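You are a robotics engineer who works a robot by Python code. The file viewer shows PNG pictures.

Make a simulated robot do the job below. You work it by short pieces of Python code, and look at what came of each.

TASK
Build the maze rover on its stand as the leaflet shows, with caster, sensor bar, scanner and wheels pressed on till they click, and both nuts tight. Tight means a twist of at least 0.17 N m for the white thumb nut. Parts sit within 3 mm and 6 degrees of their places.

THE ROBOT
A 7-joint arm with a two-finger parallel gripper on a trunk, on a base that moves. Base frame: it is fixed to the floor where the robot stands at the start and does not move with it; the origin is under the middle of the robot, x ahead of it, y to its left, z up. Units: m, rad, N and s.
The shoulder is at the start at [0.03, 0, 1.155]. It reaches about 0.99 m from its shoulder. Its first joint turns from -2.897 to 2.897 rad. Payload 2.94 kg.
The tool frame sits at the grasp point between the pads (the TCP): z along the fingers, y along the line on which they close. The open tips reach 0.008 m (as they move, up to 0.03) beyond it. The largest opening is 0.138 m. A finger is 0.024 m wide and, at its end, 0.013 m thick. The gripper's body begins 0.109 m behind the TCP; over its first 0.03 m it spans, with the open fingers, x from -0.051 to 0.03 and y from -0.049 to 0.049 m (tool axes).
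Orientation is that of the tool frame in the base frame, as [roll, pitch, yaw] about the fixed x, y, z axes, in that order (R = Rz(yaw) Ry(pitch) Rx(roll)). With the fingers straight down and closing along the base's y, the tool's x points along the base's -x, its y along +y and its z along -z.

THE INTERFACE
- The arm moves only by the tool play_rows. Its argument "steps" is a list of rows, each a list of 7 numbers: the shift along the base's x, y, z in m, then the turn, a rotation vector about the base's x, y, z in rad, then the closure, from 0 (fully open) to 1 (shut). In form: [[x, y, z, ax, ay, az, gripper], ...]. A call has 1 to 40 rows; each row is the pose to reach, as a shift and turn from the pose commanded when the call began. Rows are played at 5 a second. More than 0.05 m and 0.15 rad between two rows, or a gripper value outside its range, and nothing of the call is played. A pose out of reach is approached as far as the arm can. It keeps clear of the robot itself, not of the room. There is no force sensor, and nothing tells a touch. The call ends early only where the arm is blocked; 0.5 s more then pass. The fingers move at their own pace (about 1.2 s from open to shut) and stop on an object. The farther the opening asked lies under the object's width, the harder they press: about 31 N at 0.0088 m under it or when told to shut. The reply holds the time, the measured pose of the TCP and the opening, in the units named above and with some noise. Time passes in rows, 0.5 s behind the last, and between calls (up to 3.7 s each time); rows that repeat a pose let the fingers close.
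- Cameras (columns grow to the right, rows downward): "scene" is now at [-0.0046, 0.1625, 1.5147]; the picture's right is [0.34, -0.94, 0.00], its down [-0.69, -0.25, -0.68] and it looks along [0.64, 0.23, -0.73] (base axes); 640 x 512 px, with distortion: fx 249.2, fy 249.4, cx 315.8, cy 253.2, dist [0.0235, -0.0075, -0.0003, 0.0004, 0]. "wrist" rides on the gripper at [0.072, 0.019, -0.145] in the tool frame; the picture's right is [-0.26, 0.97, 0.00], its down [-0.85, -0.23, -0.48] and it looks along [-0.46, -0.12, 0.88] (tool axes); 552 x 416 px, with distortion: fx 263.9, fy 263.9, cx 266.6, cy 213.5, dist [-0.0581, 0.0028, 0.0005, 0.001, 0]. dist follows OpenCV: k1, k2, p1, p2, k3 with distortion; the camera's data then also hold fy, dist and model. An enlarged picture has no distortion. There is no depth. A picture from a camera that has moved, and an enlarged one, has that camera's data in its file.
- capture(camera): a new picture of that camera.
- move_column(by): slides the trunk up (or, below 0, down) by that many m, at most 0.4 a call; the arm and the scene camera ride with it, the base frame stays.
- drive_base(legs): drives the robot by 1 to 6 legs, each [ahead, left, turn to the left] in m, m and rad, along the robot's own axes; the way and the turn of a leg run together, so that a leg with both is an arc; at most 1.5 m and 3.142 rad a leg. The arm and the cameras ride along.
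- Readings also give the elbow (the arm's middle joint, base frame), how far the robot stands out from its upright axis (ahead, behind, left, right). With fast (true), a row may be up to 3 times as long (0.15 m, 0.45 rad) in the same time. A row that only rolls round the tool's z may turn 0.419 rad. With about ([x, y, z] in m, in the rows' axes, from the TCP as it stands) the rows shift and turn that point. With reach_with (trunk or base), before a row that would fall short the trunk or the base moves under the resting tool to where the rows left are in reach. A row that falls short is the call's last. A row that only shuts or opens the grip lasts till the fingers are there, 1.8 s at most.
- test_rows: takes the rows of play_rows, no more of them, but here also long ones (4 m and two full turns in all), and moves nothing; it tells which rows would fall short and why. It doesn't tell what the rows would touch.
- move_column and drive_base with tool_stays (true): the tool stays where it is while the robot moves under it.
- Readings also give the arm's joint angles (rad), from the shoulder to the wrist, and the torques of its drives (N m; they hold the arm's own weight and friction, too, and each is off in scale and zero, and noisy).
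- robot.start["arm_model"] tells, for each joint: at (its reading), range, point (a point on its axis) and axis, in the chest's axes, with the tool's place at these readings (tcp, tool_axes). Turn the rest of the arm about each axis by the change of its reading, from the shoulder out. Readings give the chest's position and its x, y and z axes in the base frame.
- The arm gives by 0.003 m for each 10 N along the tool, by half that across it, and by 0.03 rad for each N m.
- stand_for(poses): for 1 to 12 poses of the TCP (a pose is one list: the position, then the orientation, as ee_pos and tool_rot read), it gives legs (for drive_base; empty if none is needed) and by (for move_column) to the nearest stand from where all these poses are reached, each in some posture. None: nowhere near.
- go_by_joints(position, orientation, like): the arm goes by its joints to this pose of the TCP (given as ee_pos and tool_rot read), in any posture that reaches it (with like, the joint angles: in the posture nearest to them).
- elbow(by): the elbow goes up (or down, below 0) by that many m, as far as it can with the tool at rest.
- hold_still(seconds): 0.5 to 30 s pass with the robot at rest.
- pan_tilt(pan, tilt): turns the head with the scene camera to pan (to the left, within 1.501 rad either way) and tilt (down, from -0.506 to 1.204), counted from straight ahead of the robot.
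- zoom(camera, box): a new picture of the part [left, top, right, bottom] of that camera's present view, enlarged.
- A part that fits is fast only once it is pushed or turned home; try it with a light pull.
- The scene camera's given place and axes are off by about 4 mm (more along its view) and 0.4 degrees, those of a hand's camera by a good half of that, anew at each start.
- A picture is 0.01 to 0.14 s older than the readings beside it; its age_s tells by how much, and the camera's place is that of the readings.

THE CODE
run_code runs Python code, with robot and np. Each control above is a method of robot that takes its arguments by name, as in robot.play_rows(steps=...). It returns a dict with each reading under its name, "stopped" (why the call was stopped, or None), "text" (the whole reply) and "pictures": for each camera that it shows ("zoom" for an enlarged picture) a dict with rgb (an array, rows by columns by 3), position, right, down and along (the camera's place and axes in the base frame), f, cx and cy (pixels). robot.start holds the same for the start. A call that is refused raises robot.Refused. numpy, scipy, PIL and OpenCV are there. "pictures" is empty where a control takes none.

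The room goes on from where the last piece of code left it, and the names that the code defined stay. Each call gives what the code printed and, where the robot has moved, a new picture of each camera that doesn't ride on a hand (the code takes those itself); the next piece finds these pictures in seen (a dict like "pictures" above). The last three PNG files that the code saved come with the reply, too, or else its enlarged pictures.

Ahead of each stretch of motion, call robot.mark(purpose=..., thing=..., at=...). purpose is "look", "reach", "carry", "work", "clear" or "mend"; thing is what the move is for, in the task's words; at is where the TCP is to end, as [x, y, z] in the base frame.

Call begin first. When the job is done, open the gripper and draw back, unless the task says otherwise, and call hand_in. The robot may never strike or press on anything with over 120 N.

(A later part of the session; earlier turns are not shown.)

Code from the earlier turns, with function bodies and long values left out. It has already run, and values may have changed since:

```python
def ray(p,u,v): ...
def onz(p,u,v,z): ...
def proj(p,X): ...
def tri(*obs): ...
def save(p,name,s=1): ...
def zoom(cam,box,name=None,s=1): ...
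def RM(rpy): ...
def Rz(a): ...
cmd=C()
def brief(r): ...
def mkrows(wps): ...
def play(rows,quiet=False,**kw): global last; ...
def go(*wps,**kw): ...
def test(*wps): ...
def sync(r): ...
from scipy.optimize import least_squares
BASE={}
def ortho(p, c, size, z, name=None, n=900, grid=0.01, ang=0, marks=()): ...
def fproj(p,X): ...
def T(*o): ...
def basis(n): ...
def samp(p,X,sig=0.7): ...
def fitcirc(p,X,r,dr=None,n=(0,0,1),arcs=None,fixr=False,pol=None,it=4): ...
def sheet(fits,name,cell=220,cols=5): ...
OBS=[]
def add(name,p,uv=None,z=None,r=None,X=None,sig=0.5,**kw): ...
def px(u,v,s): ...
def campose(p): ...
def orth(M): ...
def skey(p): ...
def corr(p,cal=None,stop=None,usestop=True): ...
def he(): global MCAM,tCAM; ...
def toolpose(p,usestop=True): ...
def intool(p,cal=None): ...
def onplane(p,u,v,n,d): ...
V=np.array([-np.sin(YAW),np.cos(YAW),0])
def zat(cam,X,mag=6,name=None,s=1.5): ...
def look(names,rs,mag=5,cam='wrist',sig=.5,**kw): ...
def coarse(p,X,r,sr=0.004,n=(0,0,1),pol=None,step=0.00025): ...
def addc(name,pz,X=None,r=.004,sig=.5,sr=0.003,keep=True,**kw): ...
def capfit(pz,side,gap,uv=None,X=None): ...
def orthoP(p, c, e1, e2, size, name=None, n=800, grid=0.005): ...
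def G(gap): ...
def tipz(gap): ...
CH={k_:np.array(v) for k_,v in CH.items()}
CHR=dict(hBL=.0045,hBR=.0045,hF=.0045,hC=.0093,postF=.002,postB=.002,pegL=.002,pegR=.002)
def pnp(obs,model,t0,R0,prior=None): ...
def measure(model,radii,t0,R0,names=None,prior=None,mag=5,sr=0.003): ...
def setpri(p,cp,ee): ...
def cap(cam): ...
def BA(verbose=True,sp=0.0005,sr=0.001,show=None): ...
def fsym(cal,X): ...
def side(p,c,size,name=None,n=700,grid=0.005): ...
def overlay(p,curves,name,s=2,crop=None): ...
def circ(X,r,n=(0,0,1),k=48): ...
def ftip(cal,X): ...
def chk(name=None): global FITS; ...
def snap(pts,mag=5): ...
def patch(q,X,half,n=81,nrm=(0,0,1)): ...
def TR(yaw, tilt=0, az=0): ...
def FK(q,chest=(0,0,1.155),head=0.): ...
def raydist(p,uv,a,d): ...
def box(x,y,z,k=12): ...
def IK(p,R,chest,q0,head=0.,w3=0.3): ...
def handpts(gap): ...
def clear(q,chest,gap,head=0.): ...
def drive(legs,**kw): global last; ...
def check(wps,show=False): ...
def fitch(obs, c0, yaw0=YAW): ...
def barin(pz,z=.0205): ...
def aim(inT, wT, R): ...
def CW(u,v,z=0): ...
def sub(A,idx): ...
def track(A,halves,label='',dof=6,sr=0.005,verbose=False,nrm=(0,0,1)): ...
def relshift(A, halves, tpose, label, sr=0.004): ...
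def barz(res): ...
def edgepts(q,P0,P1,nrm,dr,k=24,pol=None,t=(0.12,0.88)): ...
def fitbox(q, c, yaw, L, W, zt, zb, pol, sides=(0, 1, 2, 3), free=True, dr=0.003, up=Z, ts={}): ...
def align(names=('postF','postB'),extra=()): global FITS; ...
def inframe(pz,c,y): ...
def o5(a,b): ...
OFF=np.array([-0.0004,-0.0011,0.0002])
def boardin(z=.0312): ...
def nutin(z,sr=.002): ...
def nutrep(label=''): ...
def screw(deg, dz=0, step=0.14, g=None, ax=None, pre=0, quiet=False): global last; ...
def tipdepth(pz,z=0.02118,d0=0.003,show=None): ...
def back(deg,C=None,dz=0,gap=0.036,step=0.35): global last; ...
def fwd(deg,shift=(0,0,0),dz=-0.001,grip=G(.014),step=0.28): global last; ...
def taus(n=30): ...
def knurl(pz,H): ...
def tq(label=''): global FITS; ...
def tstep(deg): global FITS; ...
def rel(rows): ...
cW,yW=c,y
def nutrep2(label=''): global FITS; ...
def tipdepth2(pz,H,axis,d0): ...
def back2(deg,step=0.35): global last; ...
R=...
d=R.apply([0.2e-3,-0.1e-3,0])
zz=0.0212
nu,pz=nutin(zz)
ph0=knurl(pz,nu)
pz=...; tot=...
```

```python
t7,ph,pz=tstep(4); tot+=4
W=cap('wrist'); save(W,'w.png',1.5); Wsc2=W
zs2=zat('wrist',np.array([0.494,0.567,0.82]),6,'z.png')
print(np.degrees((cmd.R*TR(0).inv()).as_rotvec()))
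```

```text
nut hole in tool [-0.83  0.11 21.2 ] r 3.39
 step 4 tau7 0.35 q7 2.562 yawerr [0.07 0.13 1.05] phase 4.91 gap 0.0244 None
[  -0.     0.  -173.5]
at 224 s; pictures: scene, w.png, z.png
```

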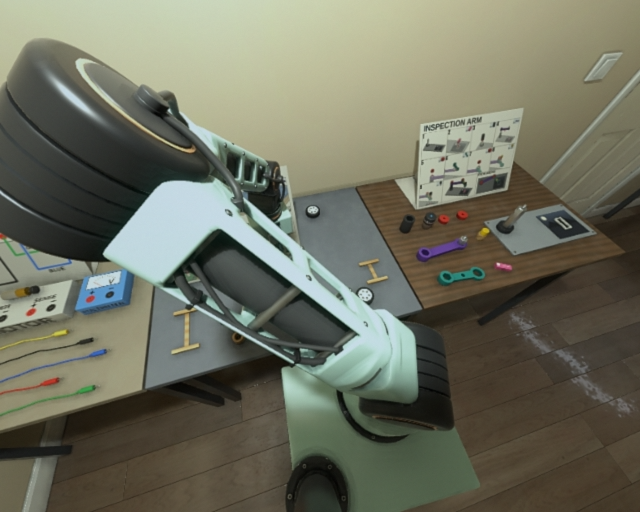

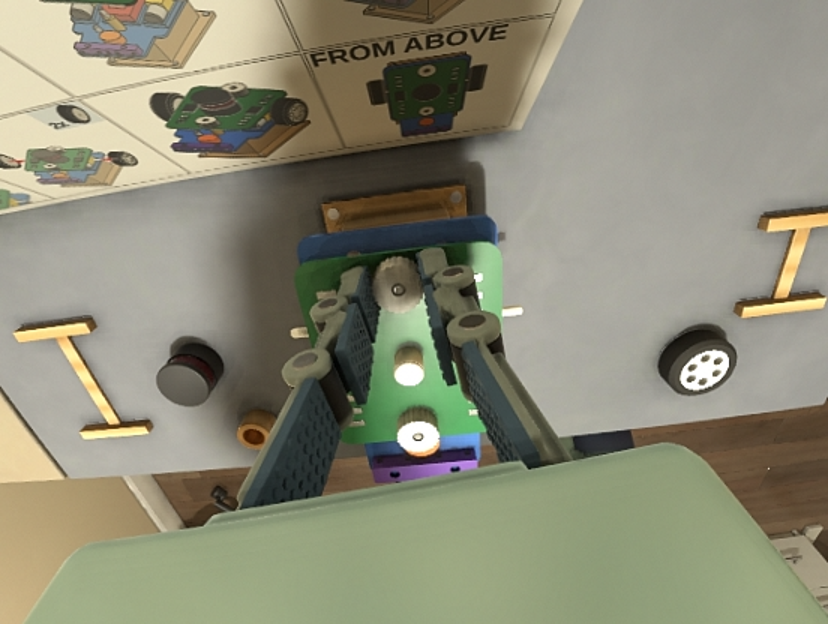

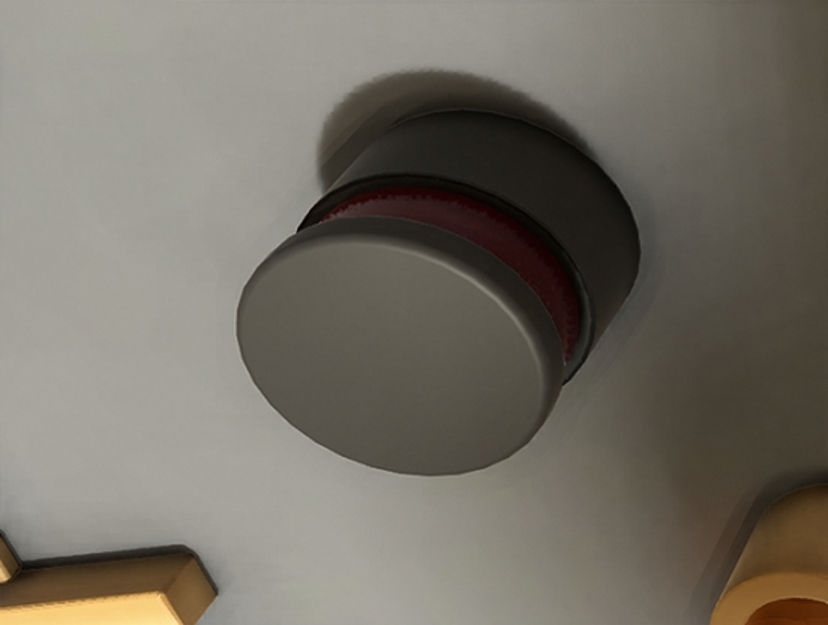

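```python
zoom('wrist',[0,40,120,150],'l1.png',1.7); zoom('wrist',[90,25,220,125],'l2.png',1.7)
q=corr(zs2)
def circ3(q,uvs,z):
    P=np.array([onz(q,u/1.5,v/1.5,z) for u,v in uvs])[:,:2]
    s=least_squares(lambda x:np.linalg.norm(P-x[:2],axis=1)-x[2],[*P.mean(0),.02]); return s.x,np.round(s.fun*1e3,2)
bot=[(400,124),(430,113),(470,110),(520,120),(570,145),(610,180),(632,215),(640,250)]
print(circ3(q,bot,0.8005))
top=[(237,320),(245,365),(280,415),(330,452),(400,474),(460,473),(510,452),(250,275)]
for z in (0.826,0.83,0.834,0.838): print(z,circ3(q,top,z))
```

```text
(array([0.4939, 0.5654, 0.0209]), array([-0.1 ,  0.05,  0.11,  0.03, -0.12, -0.04,  0.03,  0.03]))
0.826 (array([0.4899, 0.5699, 0.0209]), array([-0.25, -0.22, -0.09,  0.25,  0.15, -0.02, -0.16,  0.34]))
0.83 (array([0.4929, 0.5669, 0.0205]), array([-0.25, -0.22, -0.09,  0.25,  0.15, -0.02, -0.16,  0.33]))
0.834 (array([0.4959, 0.5639, 0.0202]), array([-0.24, -0.21, -0.09,  0.25,  0.14, -0.02, -0.16,  0.33]))
0.838 (array([0.4989, 0.5609, 0.0199]), array([-0.24, -0.21, -0.08,  0.24,  0.14, -0.01, -0.16,  0.32]))
at 224 s; pictures: l1.png, l2.png
```

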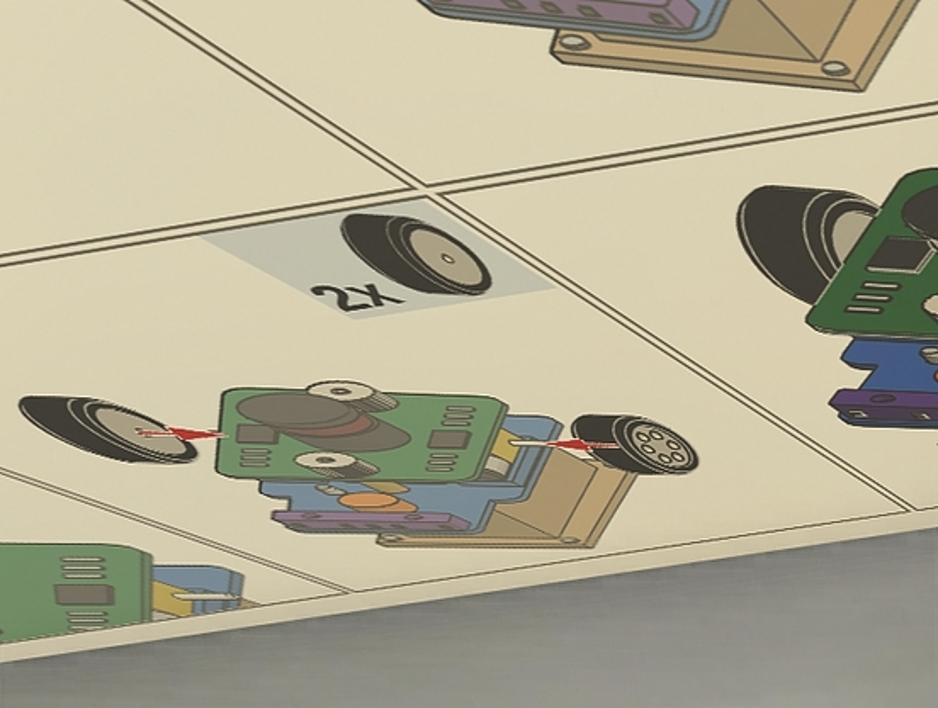

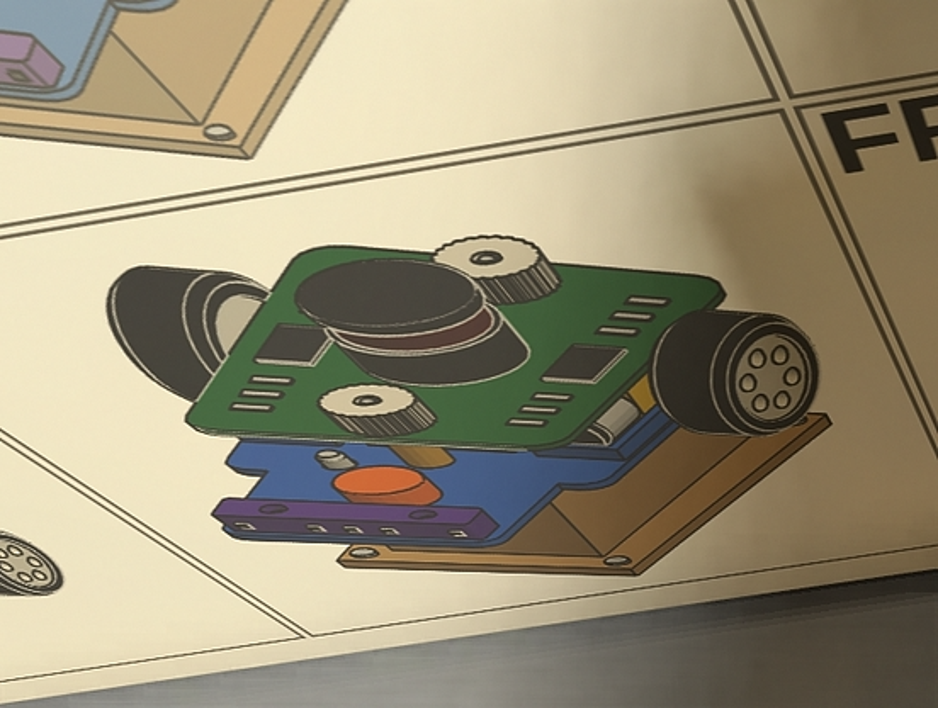

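```python
SC=np.array([0.4942,0.5654,0.832]); Rs=TR(0)
ps=np.array([SC[0],SC[1],0.8345])-OFF
robot.mark(purpose='clear',thing='second thumb nut',at=[float(v) for v in cmd.p+[0,0,0.03]])
go((None,None,G(.034)),(cmd.p+[0,0,0.03],None,G(.045),0.015),quiet=True)
robot.mark(purpose='reach',thing='scanner',at=[float(v) for v in ps])
wps=[(np.array([0.555,0.46,0.965]),TR(-95),G(.056),0.03,.149),(np.array([0.505,0.545,0.93]),TR(-20),None,0.03,.149),(ps+[0,0,0.04],Rs,None,0.02,.149)]
check(wps)
go(*wps)
W=cap('wrist'); save(W,'w.png',1.5); tp,tR=toolpose(W)
zs3=zat('wrist',SC,3.5,'z.png')
```

```text
{'hand_leaf': 0.094, 'fore_leaf': 0.226, 'wrist_leaf': 0.17, 'wall': 0.267, 'low': 0.845, '-ik': -0.004} q end [-0.86  0.59  0.    2.05 -0.    0.51  0.79] q4 range [2.05 2.1 ]
every row is in reach
t 230.2 pos [0.4958, 0.5652, 0.8748] err mm [ 1.2 -1.3  0.5] rot err deg [-0.12 -0.35  0.07] gap 0.0559 stopped None
   q [-1.11, 0.607, -0.295, 2.049, 0.323, 0.529, 0.51] tau [-0.69, -15.16, -1.69, -4.88, -0.11, 0.05, -0.02]
   extra {"joints allow a turn about the tool's z of": [3.142, -4.712]}
at 230 s; pictures: scene, w.png, z.png
```

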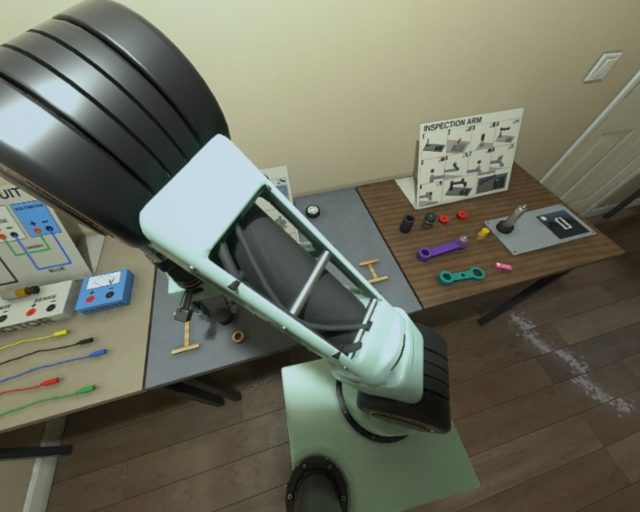

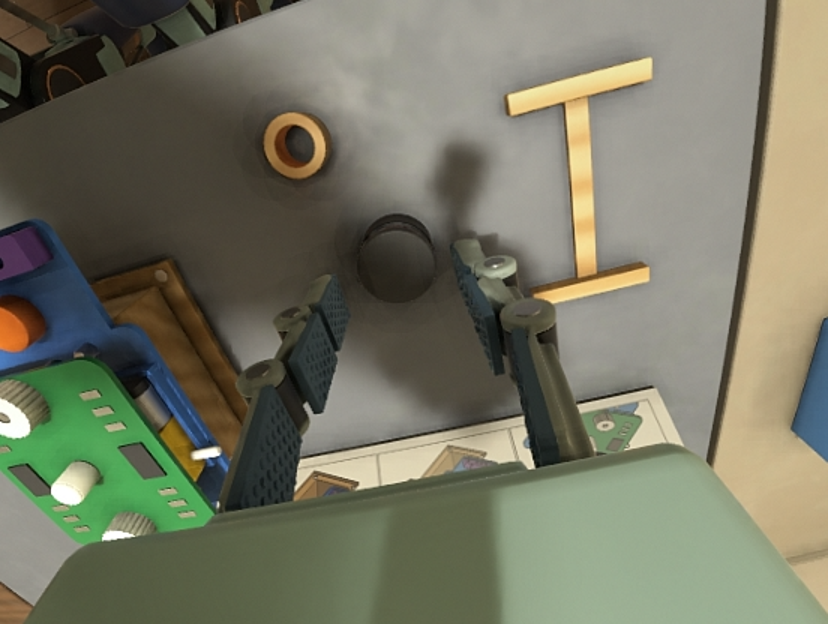

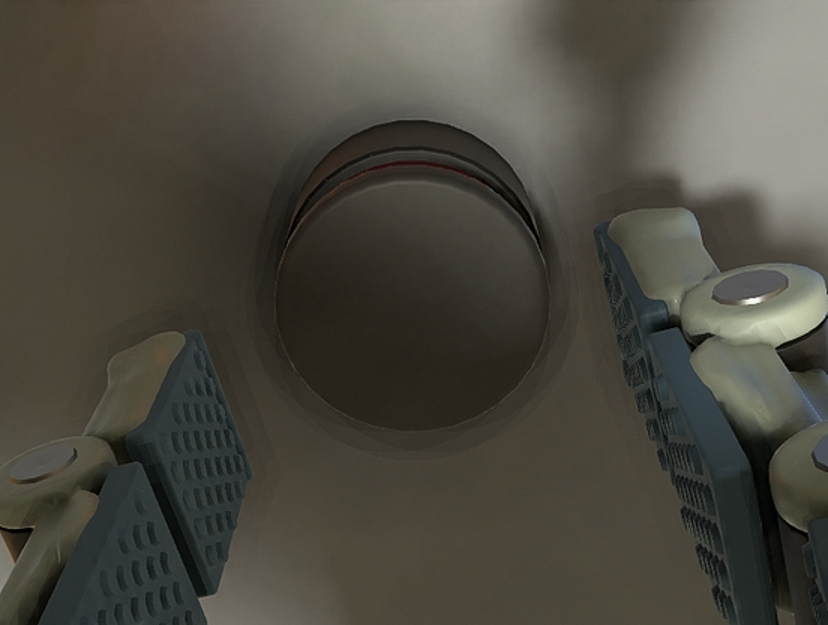

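```python
q=corr(zs3); FITS=[]
# camera is at azimuth ~ 199 deg from the scanner
az=np.degrees(np.arctan2(*(q['position']-SC)[1::-1])); print(az)
fb=fitcirc(q,[SC[0],SC[1],0.8003],.021,dr=.002,arcs=[(az-60,az+60)],pol=(1,1,1)); FITS.append(('bot',fb))
ftp=fitcirc(q,[SC[0],SC[1],0.831],.0205,dr=.002,arcs=[(az+85,az+275)],pol=(1,1,1)); FITS.append(('top',ftp))
print(fb['X'],fb['r'],ftp['X'],ftp['r']); sheet(FITS,'f.png',cell=400,cols=2)
print(np.round(tR.inv().apply(fb['X']-tp)*1e3,2),np.round(tR.inv().apply(ftp['X']-tp)*1e3,2),tp)
```

```text
168.34006173294432
[0.4933 0.565  0.8003] 0.02085016943252091 [0.4932 0.565  0.831 ] 0.020577742876548656
[ 1.73  0.09 74.47] [ 1.7   0.01 43.77] [0.4948 0.5653 0.8748]
at 230 s; pictures: f.png
```

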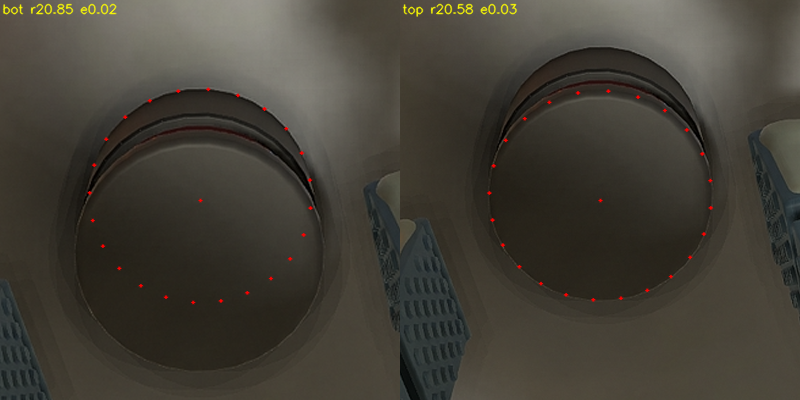

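```python
d=tR.apply(np.array([1.5,-0.1,40.3])*1e-3); print(d)
go((cmd.p+d*[1,1,.7],None,G(.052),0.015),(cmd.p+d,None,None,0.007),(None,None,G(.028)),(None,None,None))
W=cap('wrist'); tp,tR=toolpose(W); tRg=tR
pz=zat('wrist',tp+tR.apply([0,0,.012]),3.3,'z.png'); q=intool(pz); FITS=[]
zb=tp[2]-0.8003
fb=fitcirc(q,[0,0,zb],.02085,dr=.002,arcs=[(-30,45)],pol=(1,1,1),fixr=True); FITS.append(('bot',fb))
ftp=fitcirc(q,[0,0,zb-0.0307],.0206,dr=.002,arcs=[(125,235)],pol=(1,1,1),fixr=True); FITS.append(('top',ftp))
print(np.round(fb['X']*1e3,2),np.round(ftp['X']*1e3,2),'up in tool deg',np.degrees(tR.inv().apply([0,0,-1])[:2])); sheet(FITS,'f.png',cell=400,cols=2)
```

```text
[-0.0014 -0.0003 -0.0403]
t 232.2 pos [0.4931, 0.565, 0.8345] err mm [-0.1 -1.2  0.5] rot err deg [-0.12 -0.35  0.07] gap 0.0405 stopped None
   q [-1.07, 0.698, -0.244, 2.044, 0.36, 0.438, 0.482] tau [-0.5, -16.66, -1.86, -3.95, 0.0, 0.0, 0.02]
   extra {"joints allow a turn about the tool's z of": [3.142, -4.712]}
[-0.14  0.24 34.54] [-0.11  0.14  3.84] up in tool deg [0.1575 0.2536]
at 232 s; pictures: scene, z.png, f.png
```

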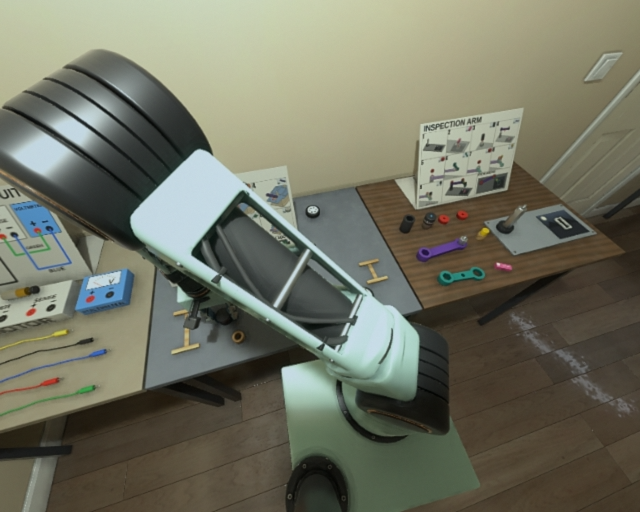

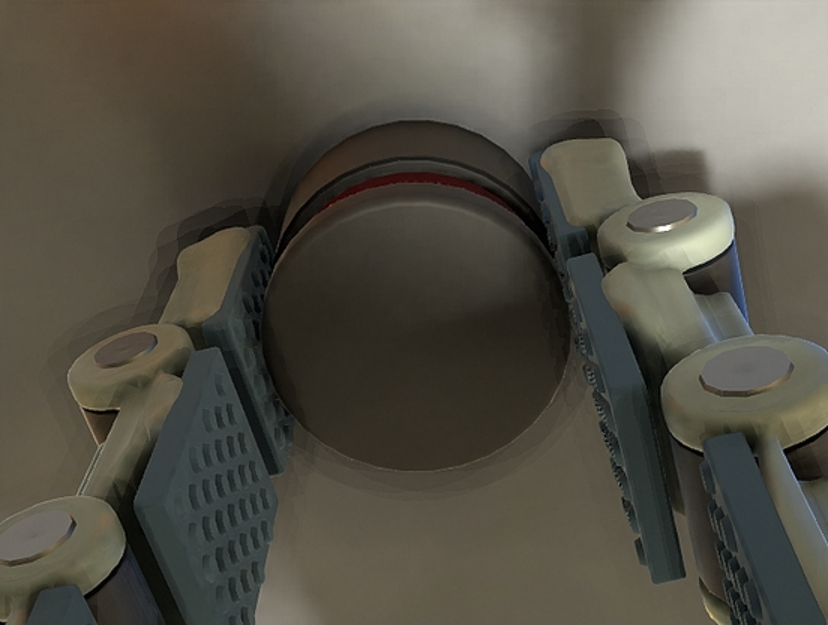

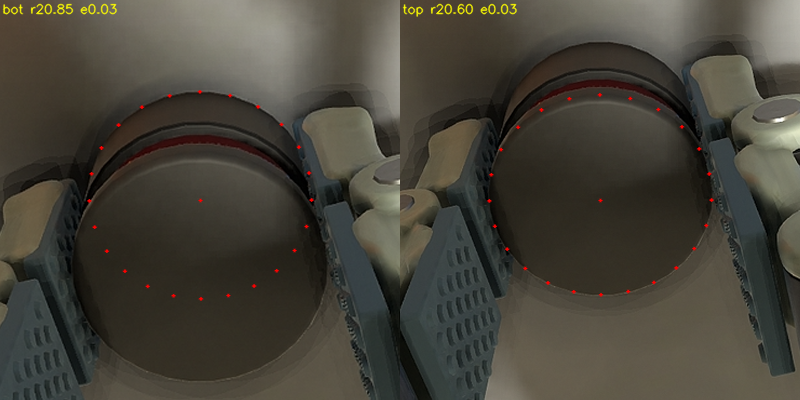

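```python
SB=np.array([-0.14e-3,0.24e-3,0.0347]); pzS=pz
save(W,'w.png',1.5)
zat('wrist',cW+Rz(yW).apply([0,0,.04]),5,'z.png')
print([ (o['name']) for o in OBS][-20:])
```

```text
['pF', 'sBL', 'wh1', 'g_postF', 'g_shF', 'g_postF', 'g_shF', 'g_barB', 'g_barB', 'bF', 'bB', 'nut1', 'wh2', 'h_postF', 'h_postB', 'h_barA', 'h_barB', 'nut1', 'nut2', 'wh2']
at 232 s; pictures: w.png, z.png
```

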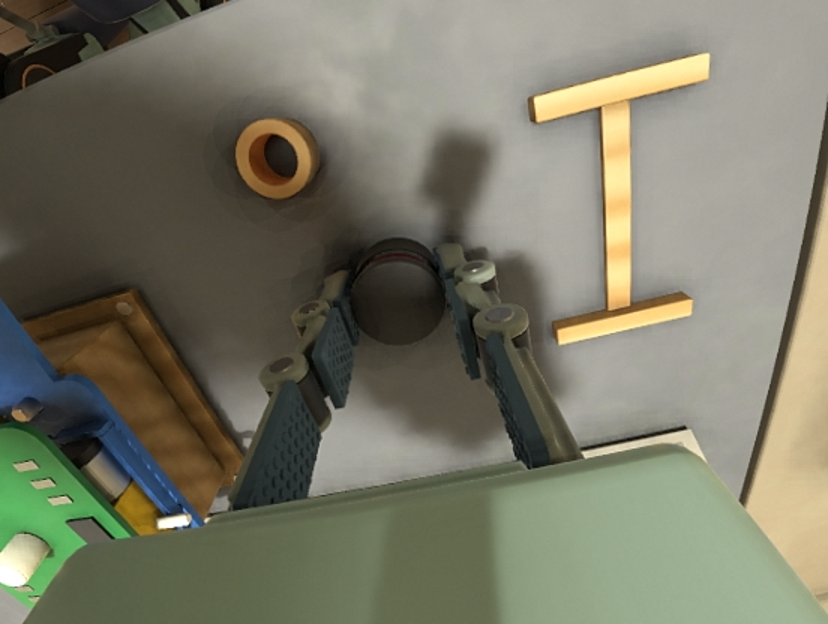

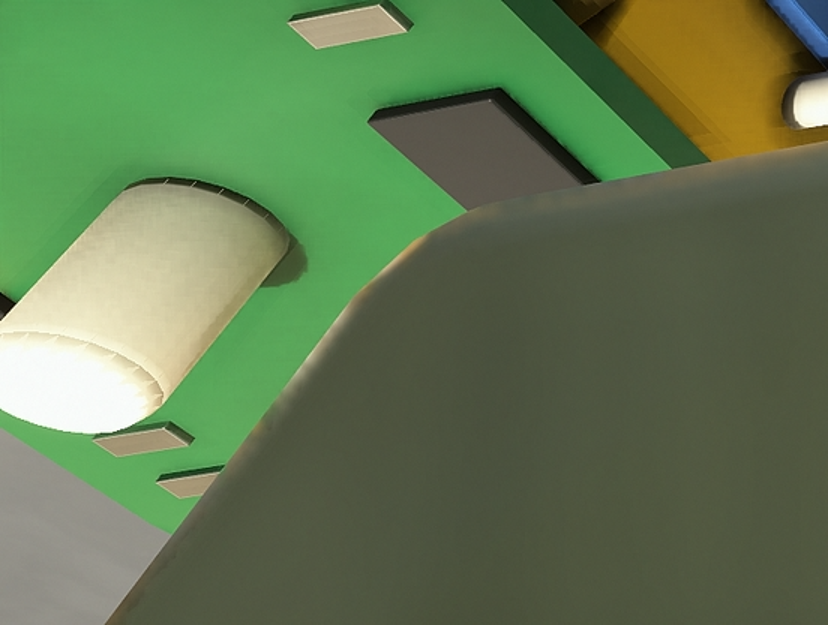

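```python
PEG=cW+Rz(yW).apply([0,0,.0415])
pm=PEG+V*0.08+[0,0,0.058]
robot.mark(purpose='carry',thing='scanner',at=[float(v) for v in PEG+[0,0,0.0187]])
go((cmd.p+[0,0,0.03],None,None,0.015),(np.array([0.515,0.525,0.935]),None,None,0.03),(pm,None,None,0.025))
CH['n2']=CH['postB'].copy(); CHR['n2']=.00338
W,c,y=align(('n1','n2','barA','barB')); save(W,'w.png',2); print(c,np.degrees(y))
X=c+Rz(y).apply([0,0,.0415]); pzP=zat('wrist',X,6,'z.png')
fp=addc('peg',pzP,X,r=.0072,sr=.002,keep=False,dr=.0004); print('peg in chassis',np.round(Rz(y).inv().apply(fp['X']-c)*1e3,2),fp['r'])
sheet(FITS,'f.png')
```

```text
t 234.3 pos [0.5441, 0.4659, 0.9645] err mm [ 0.1 -0.4  1. ] rot err deg [ 0.03  0.12 -0.04] gap 0.0405 stopped None
   q [-0.963, 0.356, -0.422, 2.122, 0.227, 0.705, 0.318] tau [-0.71, -11.96, -1.73, -5.81, -0.06, 0.12, 0.03]
   extra {"joints allow a turn about the tool's z of": [3.491, -4.538]}
res [ 2.   2.1 -0.1 15.9 -0.8 -0.4 -0.1 -2.3]
[0.5498 0.3876 0.864 ] 3.832338722084633
peg in chassis [ 0.26  0.18 41.5 ] 0.007192215596241915
at 234 s; pictures: scene, w.png, z.png, f.png
```

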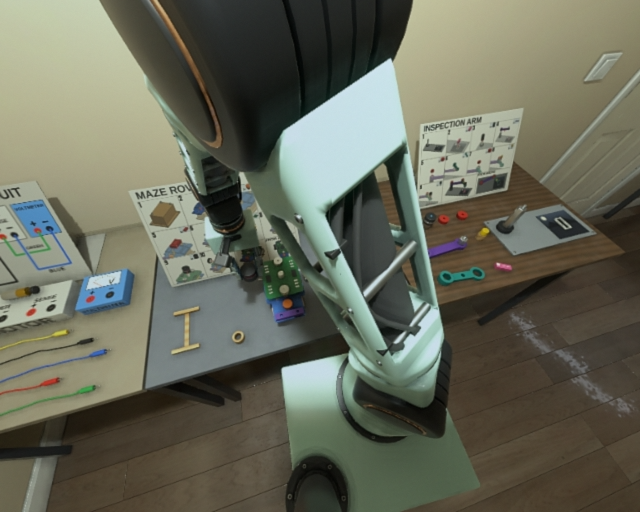

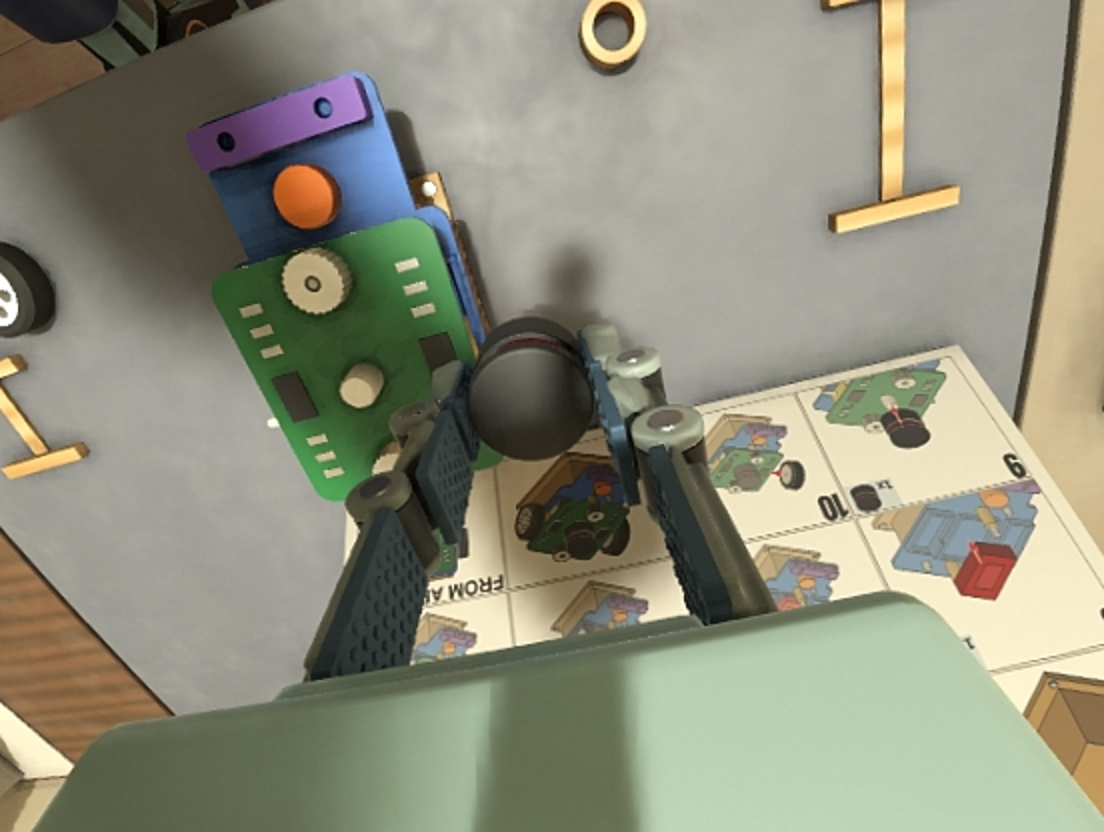

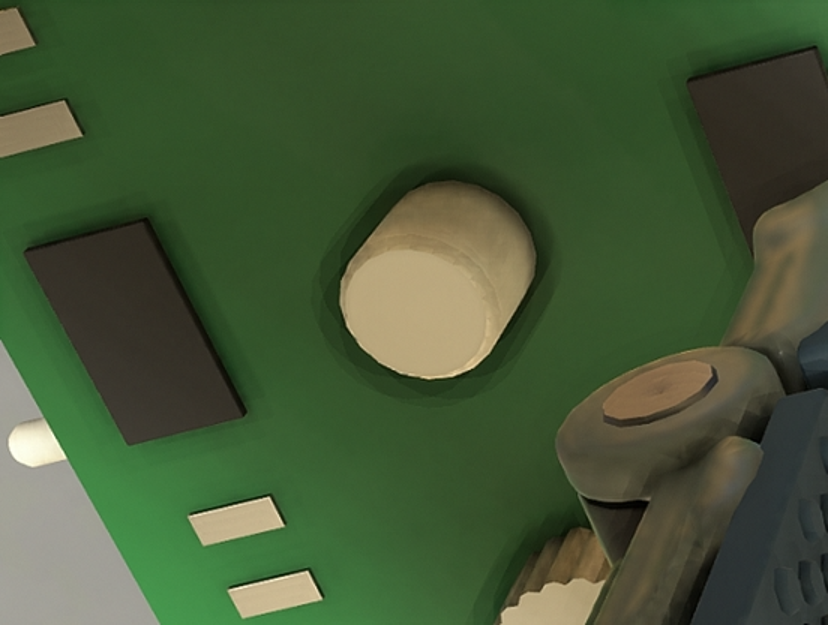

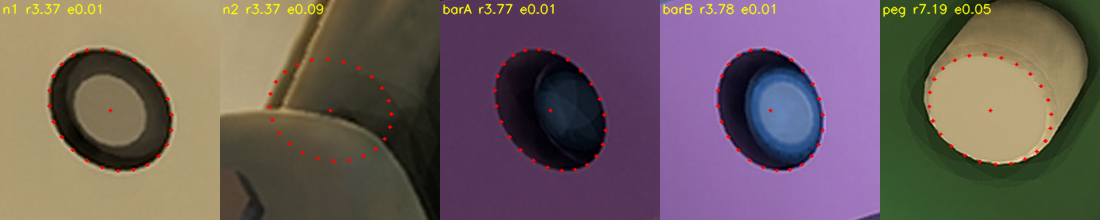

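```python
W,c,y=align(('n1','barA','barB')); print(c,np.degrees(y))
qc=inframe(pzP,c,y); azc=np.degrees(np.arctan2(qc['position'][1],qc['position'][0])); print(azc)
f1=fitcirc(qc,[0,0,.0255],.008,dr=.001,arcs=[(azc-80,azc+80)]); print('base',np.round(f1['X']*1e3,2),f1['r']); FITS.append(('base',f1))
f2=fitcirc(qc,[0,0,.0415],.0071,dr=.0005,arcs=[(azc-110,azc+110)]); print('top',np.round(f2['X']*1e3,2),f2['r']); FITS.append(('top',f2))
sheet(FITS[-2:],'f.png',cell=450,cols=2)
tp,tR=toolpose(W); pz=zat('wrist',tp+tR.apply([0,0,.012]),3.3); q=intool(pz)
fb=fitcirc(q,SB-[0,0,.0002],.02085,dr=.001,arcs=[(-30,45)],pol=(1,1,1),fixr=True); print(np.round(fb['X']*1e3,2))
```

```text
res [ 0.4  3.3 -0.9 -0.3  0.3 -0.5]
[0.5499 0.3871 0.864 ] 3.5914403648268034
127.00545781895455
base [ 0.03  0.36 25.5 ] 0.007873095456032849
top [-0.02  0.4  41.5 ] 0.006902386583343946
[-0.21  0.   34.5 ]
at 234 s; pictures: f.png
```

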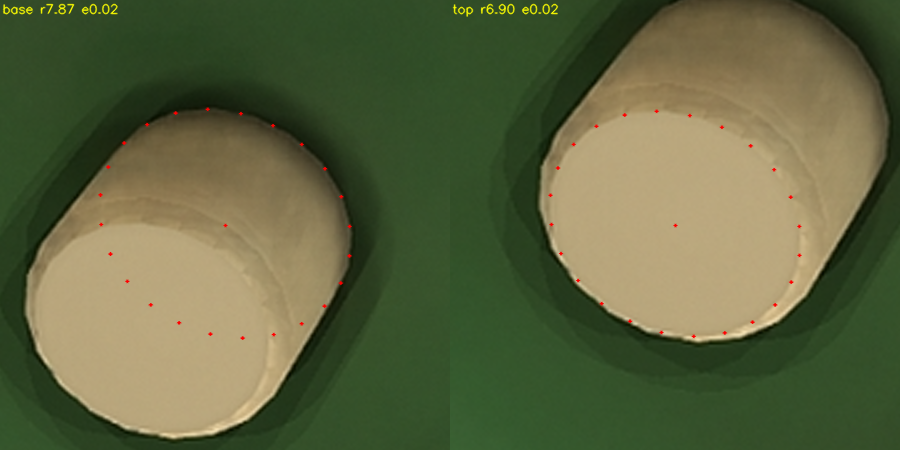

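```python
cW,yW=c,y; PEG=c+Rz(y).apply([0,0.00038,.0415]); SB=np.array([-0.18e-3,0.08e-3,0.0347])
pts=[cW+Rz(yW).apply(p) for p in [CH['n1'],CH['barA'],CH['barB'],[-0.036,0.038,0.0265],[-0.036,-0.038,0.0265],[-0.08,0,0.012]]]
HV=[.007,.006,.006,.008,.008,.015]
A=snap(pts)
print('true-cmd now',np.round((tp-cmd.p)*1e3,2))
ph=aim(SB,PEG+[0,0,0.003],cmd.R)-OFF
go((ph+V*0.012+[0,0,0.012],None,None,0.025),(ph+[0,0,0.004],None,None,0.012),(ph,None,None))
def screp(label=''):
    t,R=track(A,HV,label,verbose=True)
    print('   peg top - scanner bottom (world mm)',np.round((PEG-(t+R.apply(SB)))*1e3,2),'tool axis deg',np.round(np.degrees(R.apply([0,0,1])[:2]),2))
    tp,tR=toolpose(BASE['wrist']); pz=zat('wrist',tp+tR.apply([0,0,.012]),3.3,'z.png'); q=intool(pz)
    fb=fitcirc(q,SB-[0,0,.0002],.02085,dr=.001,arcs=[(-30,45)],fixr=True); ft=fitcirc(q,SB-[0,0,0.0309],.0206,dr=.001,arcs=[(125,235)],fixr=True)
    print('   scanner in tool',np.round(fb['X']*1e3,2),np.round(ft['X']*1e3,2))
    return t,R
t,R=screp('hover')
```

```text
true-cmd now [ 0.21 -0.43  0.82]
t 235.9 pos [0.5501, 0.3881, 0.9434] err mm [-0.  -0.4  0.4] rot err deg [-0.04  0.11  0.07] gap 0.0405 stopped None
   q [-0.794, 0.34, -0.431, 2.243, 0.25, 0.604, 0.105] tau [-1.08, -12.52, -1.52, -5.15, -0.12, -0.07, 0.03]
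   extra {"joints allow a turn about the tool's z of": [3.665, -4.363]}
   0 [-0.07 -0.75 -0.  ] 0.96
   1 [-0.25 -0.59 -0.  ] 0.86
   2 [-0.14 -0.58 -0.  ] 0.91
   3 [ 0.07 -0.68  0.  ] 0.94
   4 [-0.18 -0.9  -0.  ] 0.96
   5 rejected 0.5057174
pnp rms px 0.18
hover 5 pts: tool moved mm [  5.99 -77.6  -21.43] deg [-0.07  0.02  0.05]
   peg top - scanner bottom (world mm) [-0.42 -0.86 -2.69] tool axis deg [-0.15  0.01]
   scanner in tool [-0.11  0.34 34.5 ] [-0.22  0.22  3.8 ]
at 236 s; pictures: scene, z.png
```

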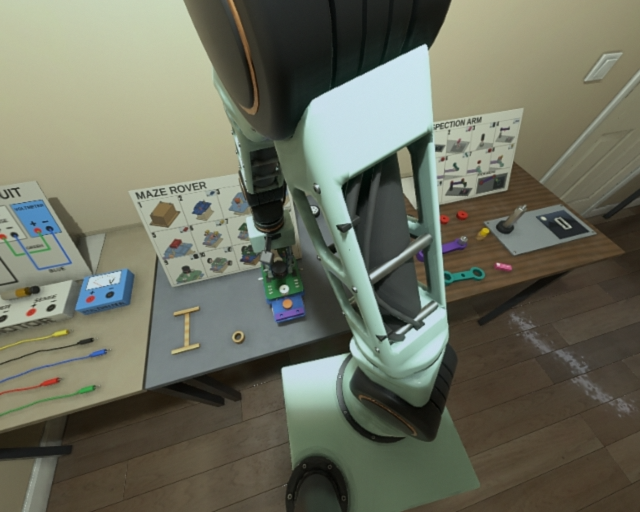

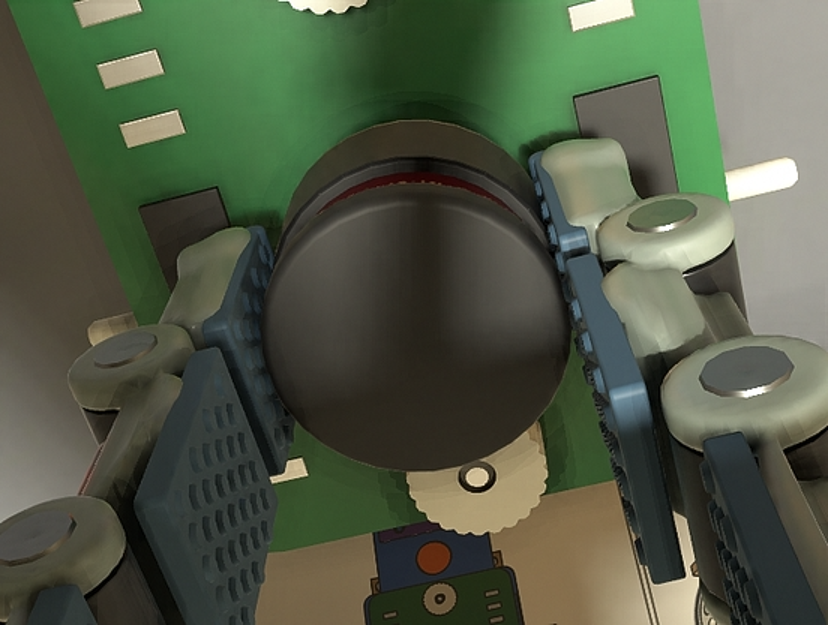

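```python
SB=np.array([-0.15e-3,0.22e-3,0.0347])
A0=A; A=snap(pts[:5]); HV=HV[:5]; t_h,R_h=toolpose(A[0]); PEG=t_h+R_h.apply(R.inv().apply(PEG-t))
p0=cmd.p.copy()
go((p0+[-0.0003,-0.0009,-0.002],None,None),(p0+[-0.0003,-0.0009,-0.007],None,None,0.002))
t,R=screp('lower')
```

```text
t 236.9 pos [0.5498, 0.3868, 0.9369] err mm [-0.  -0.8  0.9] rot err deg [0.03 0.12 0.07] gap 0.0405 stopped None
   q [-0.782, 0.354, -0.421, 2.248, 0.264, 0.585, 0.091] tau [-0.73, -11.58, -0.86, -5.12, 0.04, -0.15, 0.04]
   extra {"joints allow a turn about the tool's z of": [3.665, -4.363]}
   0 [-0.3   0.33  0.  ] 0.99
   1 [-0.22  0.4   0.  ] 0.98
   2 [-0.19  0.3   0.  ] 0.99
   3 [-0.31  0.23  0.  ] 0.98
   4 [-0.37  0.37  0.  ] 0.99
pnp rms px 0.07
lower 5 pts: tool moved mm [-0.07 -1.02 -6.46] deg [ 0.09  0.01 -0.01]
   peg top - scanner bottom (world mm) [-0.3  -0.03  3.77] tool axis deg [-0.1   0.13]
   scanner in tool [-0.09  0.3  34.5 ] [-0.24  0.23  3.8 ]
at 237 s; pictures: scene, z.png
```

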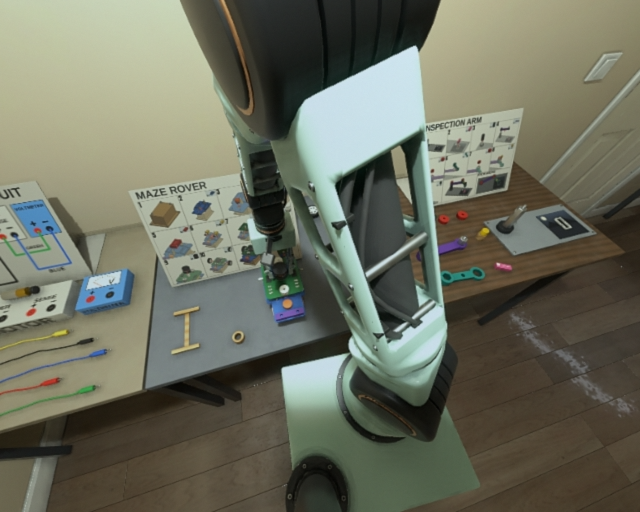

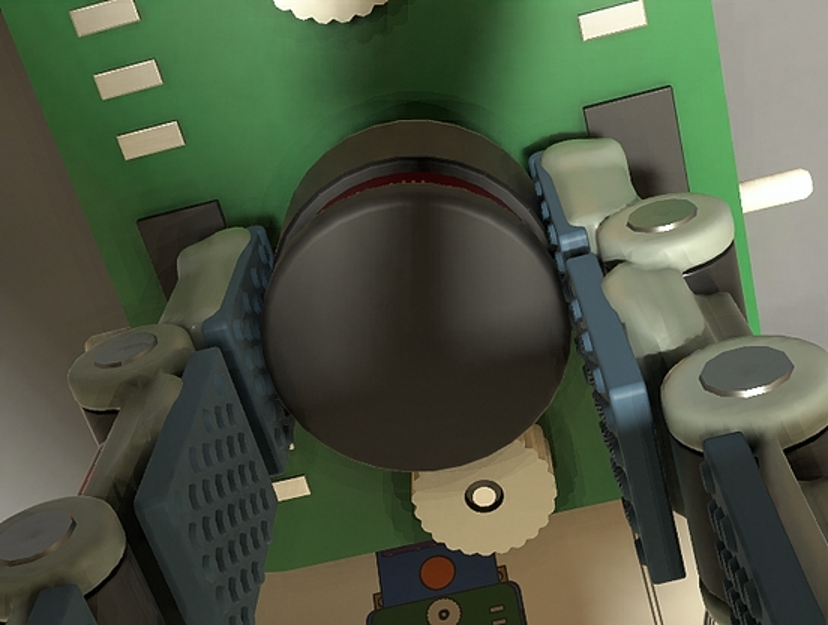

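```python
robot.mark(purpose='work',thing='scanner',at=[float(v) for v in cmd.p+[0,0,-0.013]])
go((cmd.p+[-0.0002,0,-0.009],None,None,0.003),(cmd.p+[-0.0002,0,-0.0135],None,None,0.0015))
t,R=screp('press'); print('cmd',np.round((cmd.p-p0)*1e3,2))
```

```text
t 238.4 pos [0.5495, 0.3858, 0.9249] err mm [-0.1 -1.8  2.4] rot err deg [-0.08 -0.18  0.02] gap 0.0405 stopped None
   q [-0.77, 0.384, -0.403, 2.255, 0.283, 0.548, 0.077] tau [-0.4, -11.1, -1.43, -4.36, -0.09, -0.18, -0.04]
   extra {"joints allow a turn about the tool's z of": [3.665, -4.363]}
   0 [-0.16  0.24  0.  ] 0.97
   1 [0.1  0.23 0.  ] 0.98
   2 [0.12 0.07 0.  ] 0.98
   3 [-0.21  0.02  0.  ] 0.99
   4 [-0.16  0.3   0.  ] 0.98
pnp rms px 0.05
press 5 pts: tool moved mm [ -0.44  -0.95 -18.52] deg [-0.09 -0.16 -0.05]
   peg top - scanner bottom (world mm) [-0.03  0.01 15.83] tool axis deg [ 0.07 -0.05]
   scanner in tool [-0.14  0.23 34.5 ] [-0.18  0.27  3.8 ]
cmd [ -0.5  -0.9 -20.5]
at 238 s; pictures: scene, z.png
```

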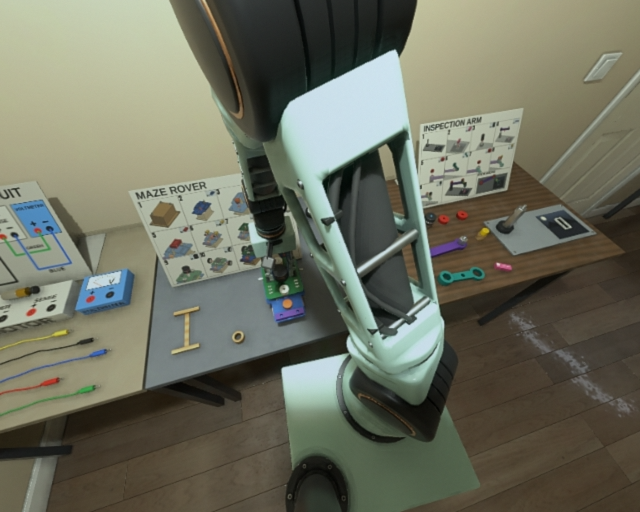

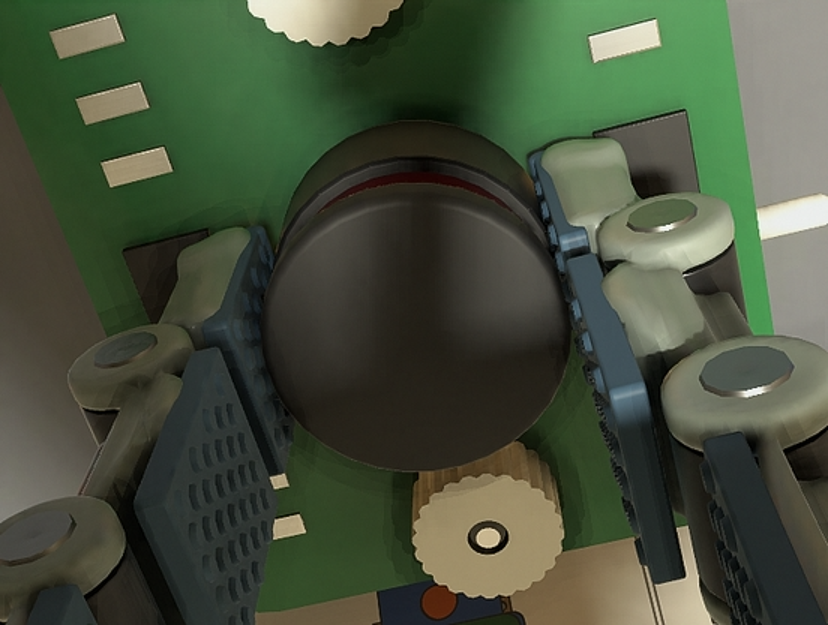

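```python
go((cmd.p+[0,0,-0.003],None,None,0.001))
t,R=screp('press'); print('cmd',np.round((cmd.p-p0)*1e3,2))
```

```text
t 239.1 pos [0.5495, 0.3858, 0.9249] err mm [-0.1 -1.8  5.4] rot err deg [-0.08 -0.18  0.02] gap 0.0405 stopped None
   q [-0.77, 0.386, -0.403, 2.255, 0.283, 0.546, 0.077] tau [0.08, -7.62, -0.71, -3.66, 0.1, -0.28, -0.06]
   extra {"joints allow a turn about the tool's z of": [3.665, -4.363]}
   0 [-0.3   0.36  0.  ] 0.97
   1 [0.29 0.53 0.  ] 0.98
   2 [0.32 0.12 0.  ] 0.99
   3 [-0.41 -0.07 -0.  ] 0.98
   4 [-0.42  0.64  0.  ] 0.98
pnp rms px 0.09
press 5 pts: tool moved mm [ -0.46  -0.93 -18.61] deg [-0.13 -0.19 -0.05]
   peg top - scanner bottom (world mm) [-0.04  0.01 15.92] tool axis deg [ 0.1  -0.09]
   scanner in tool [-0.14  0.24 34.5 ] [-0.17  0.31  3.8 ]
cmd [ -0.5  -0.9 -23.5]
at 239 s; pictures: scene, z.png
```

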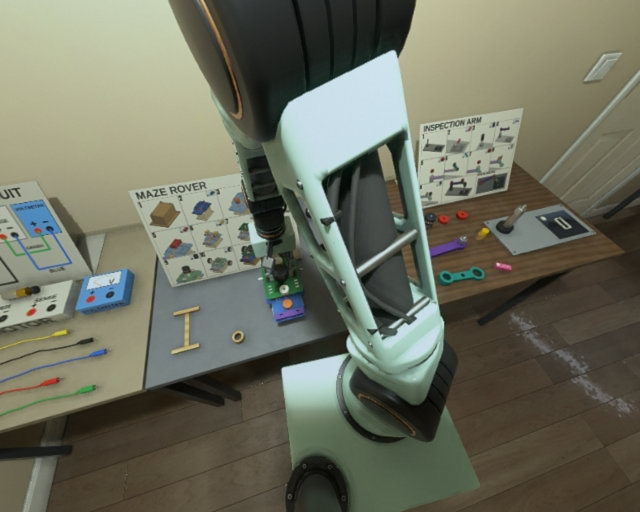

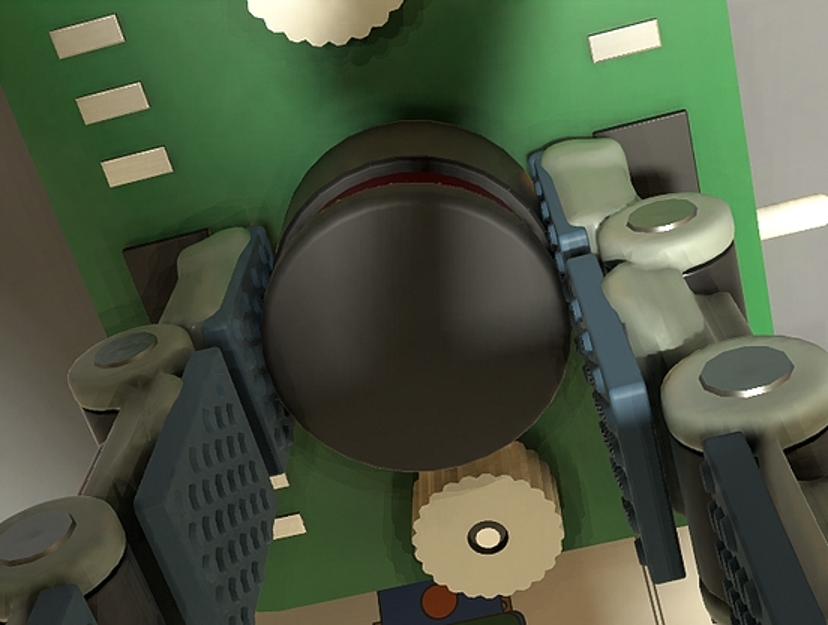

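```python
go((p0+[-0.0005,-0.0009,-0.0158],None,None,0.002))
t,R=screp('pull'); print('cmd',np.round((cmd.p-p0)*1e3,2))
```

```text
t 240.2 pos [0.55, 0.3852, 0.9265] err mm [ 0.4 -2.4 -0.7] rot err deg [0.14 0.07 0.02] gap 0.0405 stopped None
   q [-0.766, 0.379, -0.403, 2.255, 0.281, 0.553, 0.073] tau [-0.7, -13.96, -1.69, -5.61, 0.11, 0.12, 0.0]
   extra {"joints allow a turn about the tool's z of": [3.665, -4.363]}
   0 [ 0.31 -1.05  0.  ] 0.98
   1 [-0.51 -1.36 -0.  ] 0.98
   2 [-0.63 -0.84 -0.  ] 0.98
   3 [ 0.32 -0.55  0.  ] 0.97
   4 [ 0.46 -1.36  0.  ] 0.97
pnp rms px 0.13
pull 5 pts: tool moved mm [ -0.53  -0.85 -18.32] deg [-0.19 -0.29 -0.05]
   peg top - scanner bottom (world mm) [-0.02 -0.03 15.62] tool axis deg [ 0.2  -0.15]
   scanner in tool [-0.14  0.24 34.5 ] [-0.14  0.19  3.8 ]
cmd [ -0.5  -0.9 -15.8]
at 240 s; pictures: scene, z.png
```

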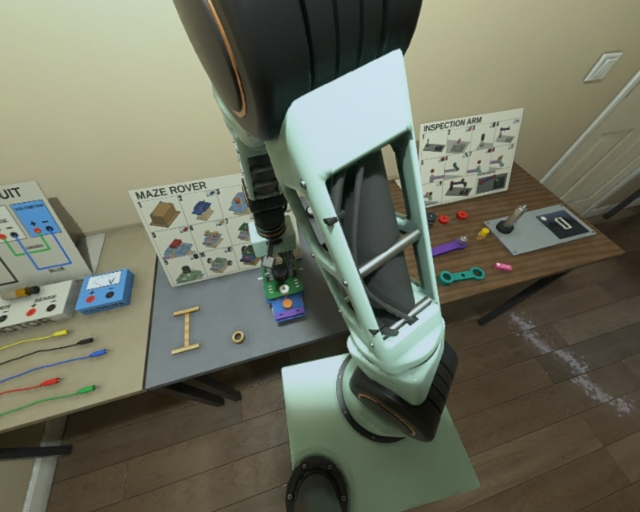

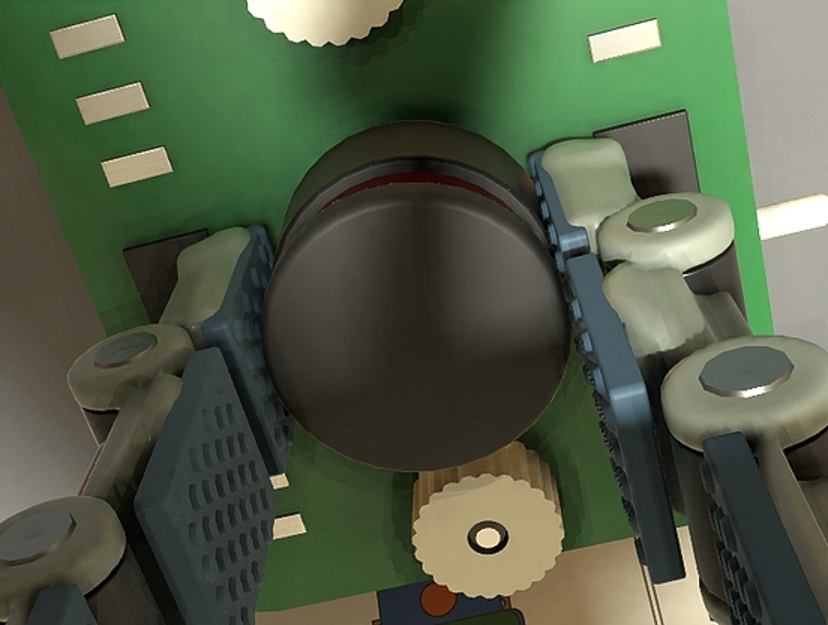

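```python
k=FK(np.array(last['joint angles']),last['chest position']); print(np.round(k['P'],3),np.round(k['tcp'],3))
print([ (j['range']) for j in robot.start['arm_model']['joints']] if 'joints' in robot.start['arm_model'] else robot.start['arm_model'])
W=cap('wrist'); save(W,'w.png',2)
```

```text
[[0.215 0.242 1.016]
 [0.215 0.242 1.156]
 [0.244 0.27  1.256]
 [0.342 0.345 1.479]
 [0.426 0.367 1.401]
 [0.55  0.386 1.198]
 [0.55  0.386 1.128]] [0.55  0.386 0.926]
{'at': [-0.60545, 0.13806, 0.31748, 1.87466, -0.04747, 1.13621, 0.94021], 'range': [[-2.86234, 2.86234], [-1.46608, 2.05949], [-2.56563, 2.56563], [0.03491, 2.56563], [-2.86234, 2.86234], [-2.00713, 2.00713], [-3.00197, 3.00197]], 'point': [[0.03, 0.0, -0.14], [0.03, 0.0, 0.0], [0.0422, 0.0085, 0.107], [0.0911, 0.0553, 0.3521], [0.1608, 0.148, 0.3359], [0.2881, 0.3223, 0.2357], [0.2881, 0.3223, 0.1657]], 'axis': [[0.0, 0.0, -1.0], [-0.5691, 0.8223, 0.0], [0.1132, 0.0783, 0.9905], [-0.7949, 0.6052, 0.043], [0.5349, 0.7325, -0.4211], [-0.8077, 0.5897, -0.0001], [0.0001, -0.0001, -1.0]], 'slides': [False, False, False, False, False, False, False], 'tcp': [0.2881, 0.3223, -0.0363], 'tool_axes': [[-1.0, 0.0, -0.0001], [0.0, 1.0, -0.0001], [0.0001, -0.0001, -1.0]]}
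at 240 s; pictures: w.png
```

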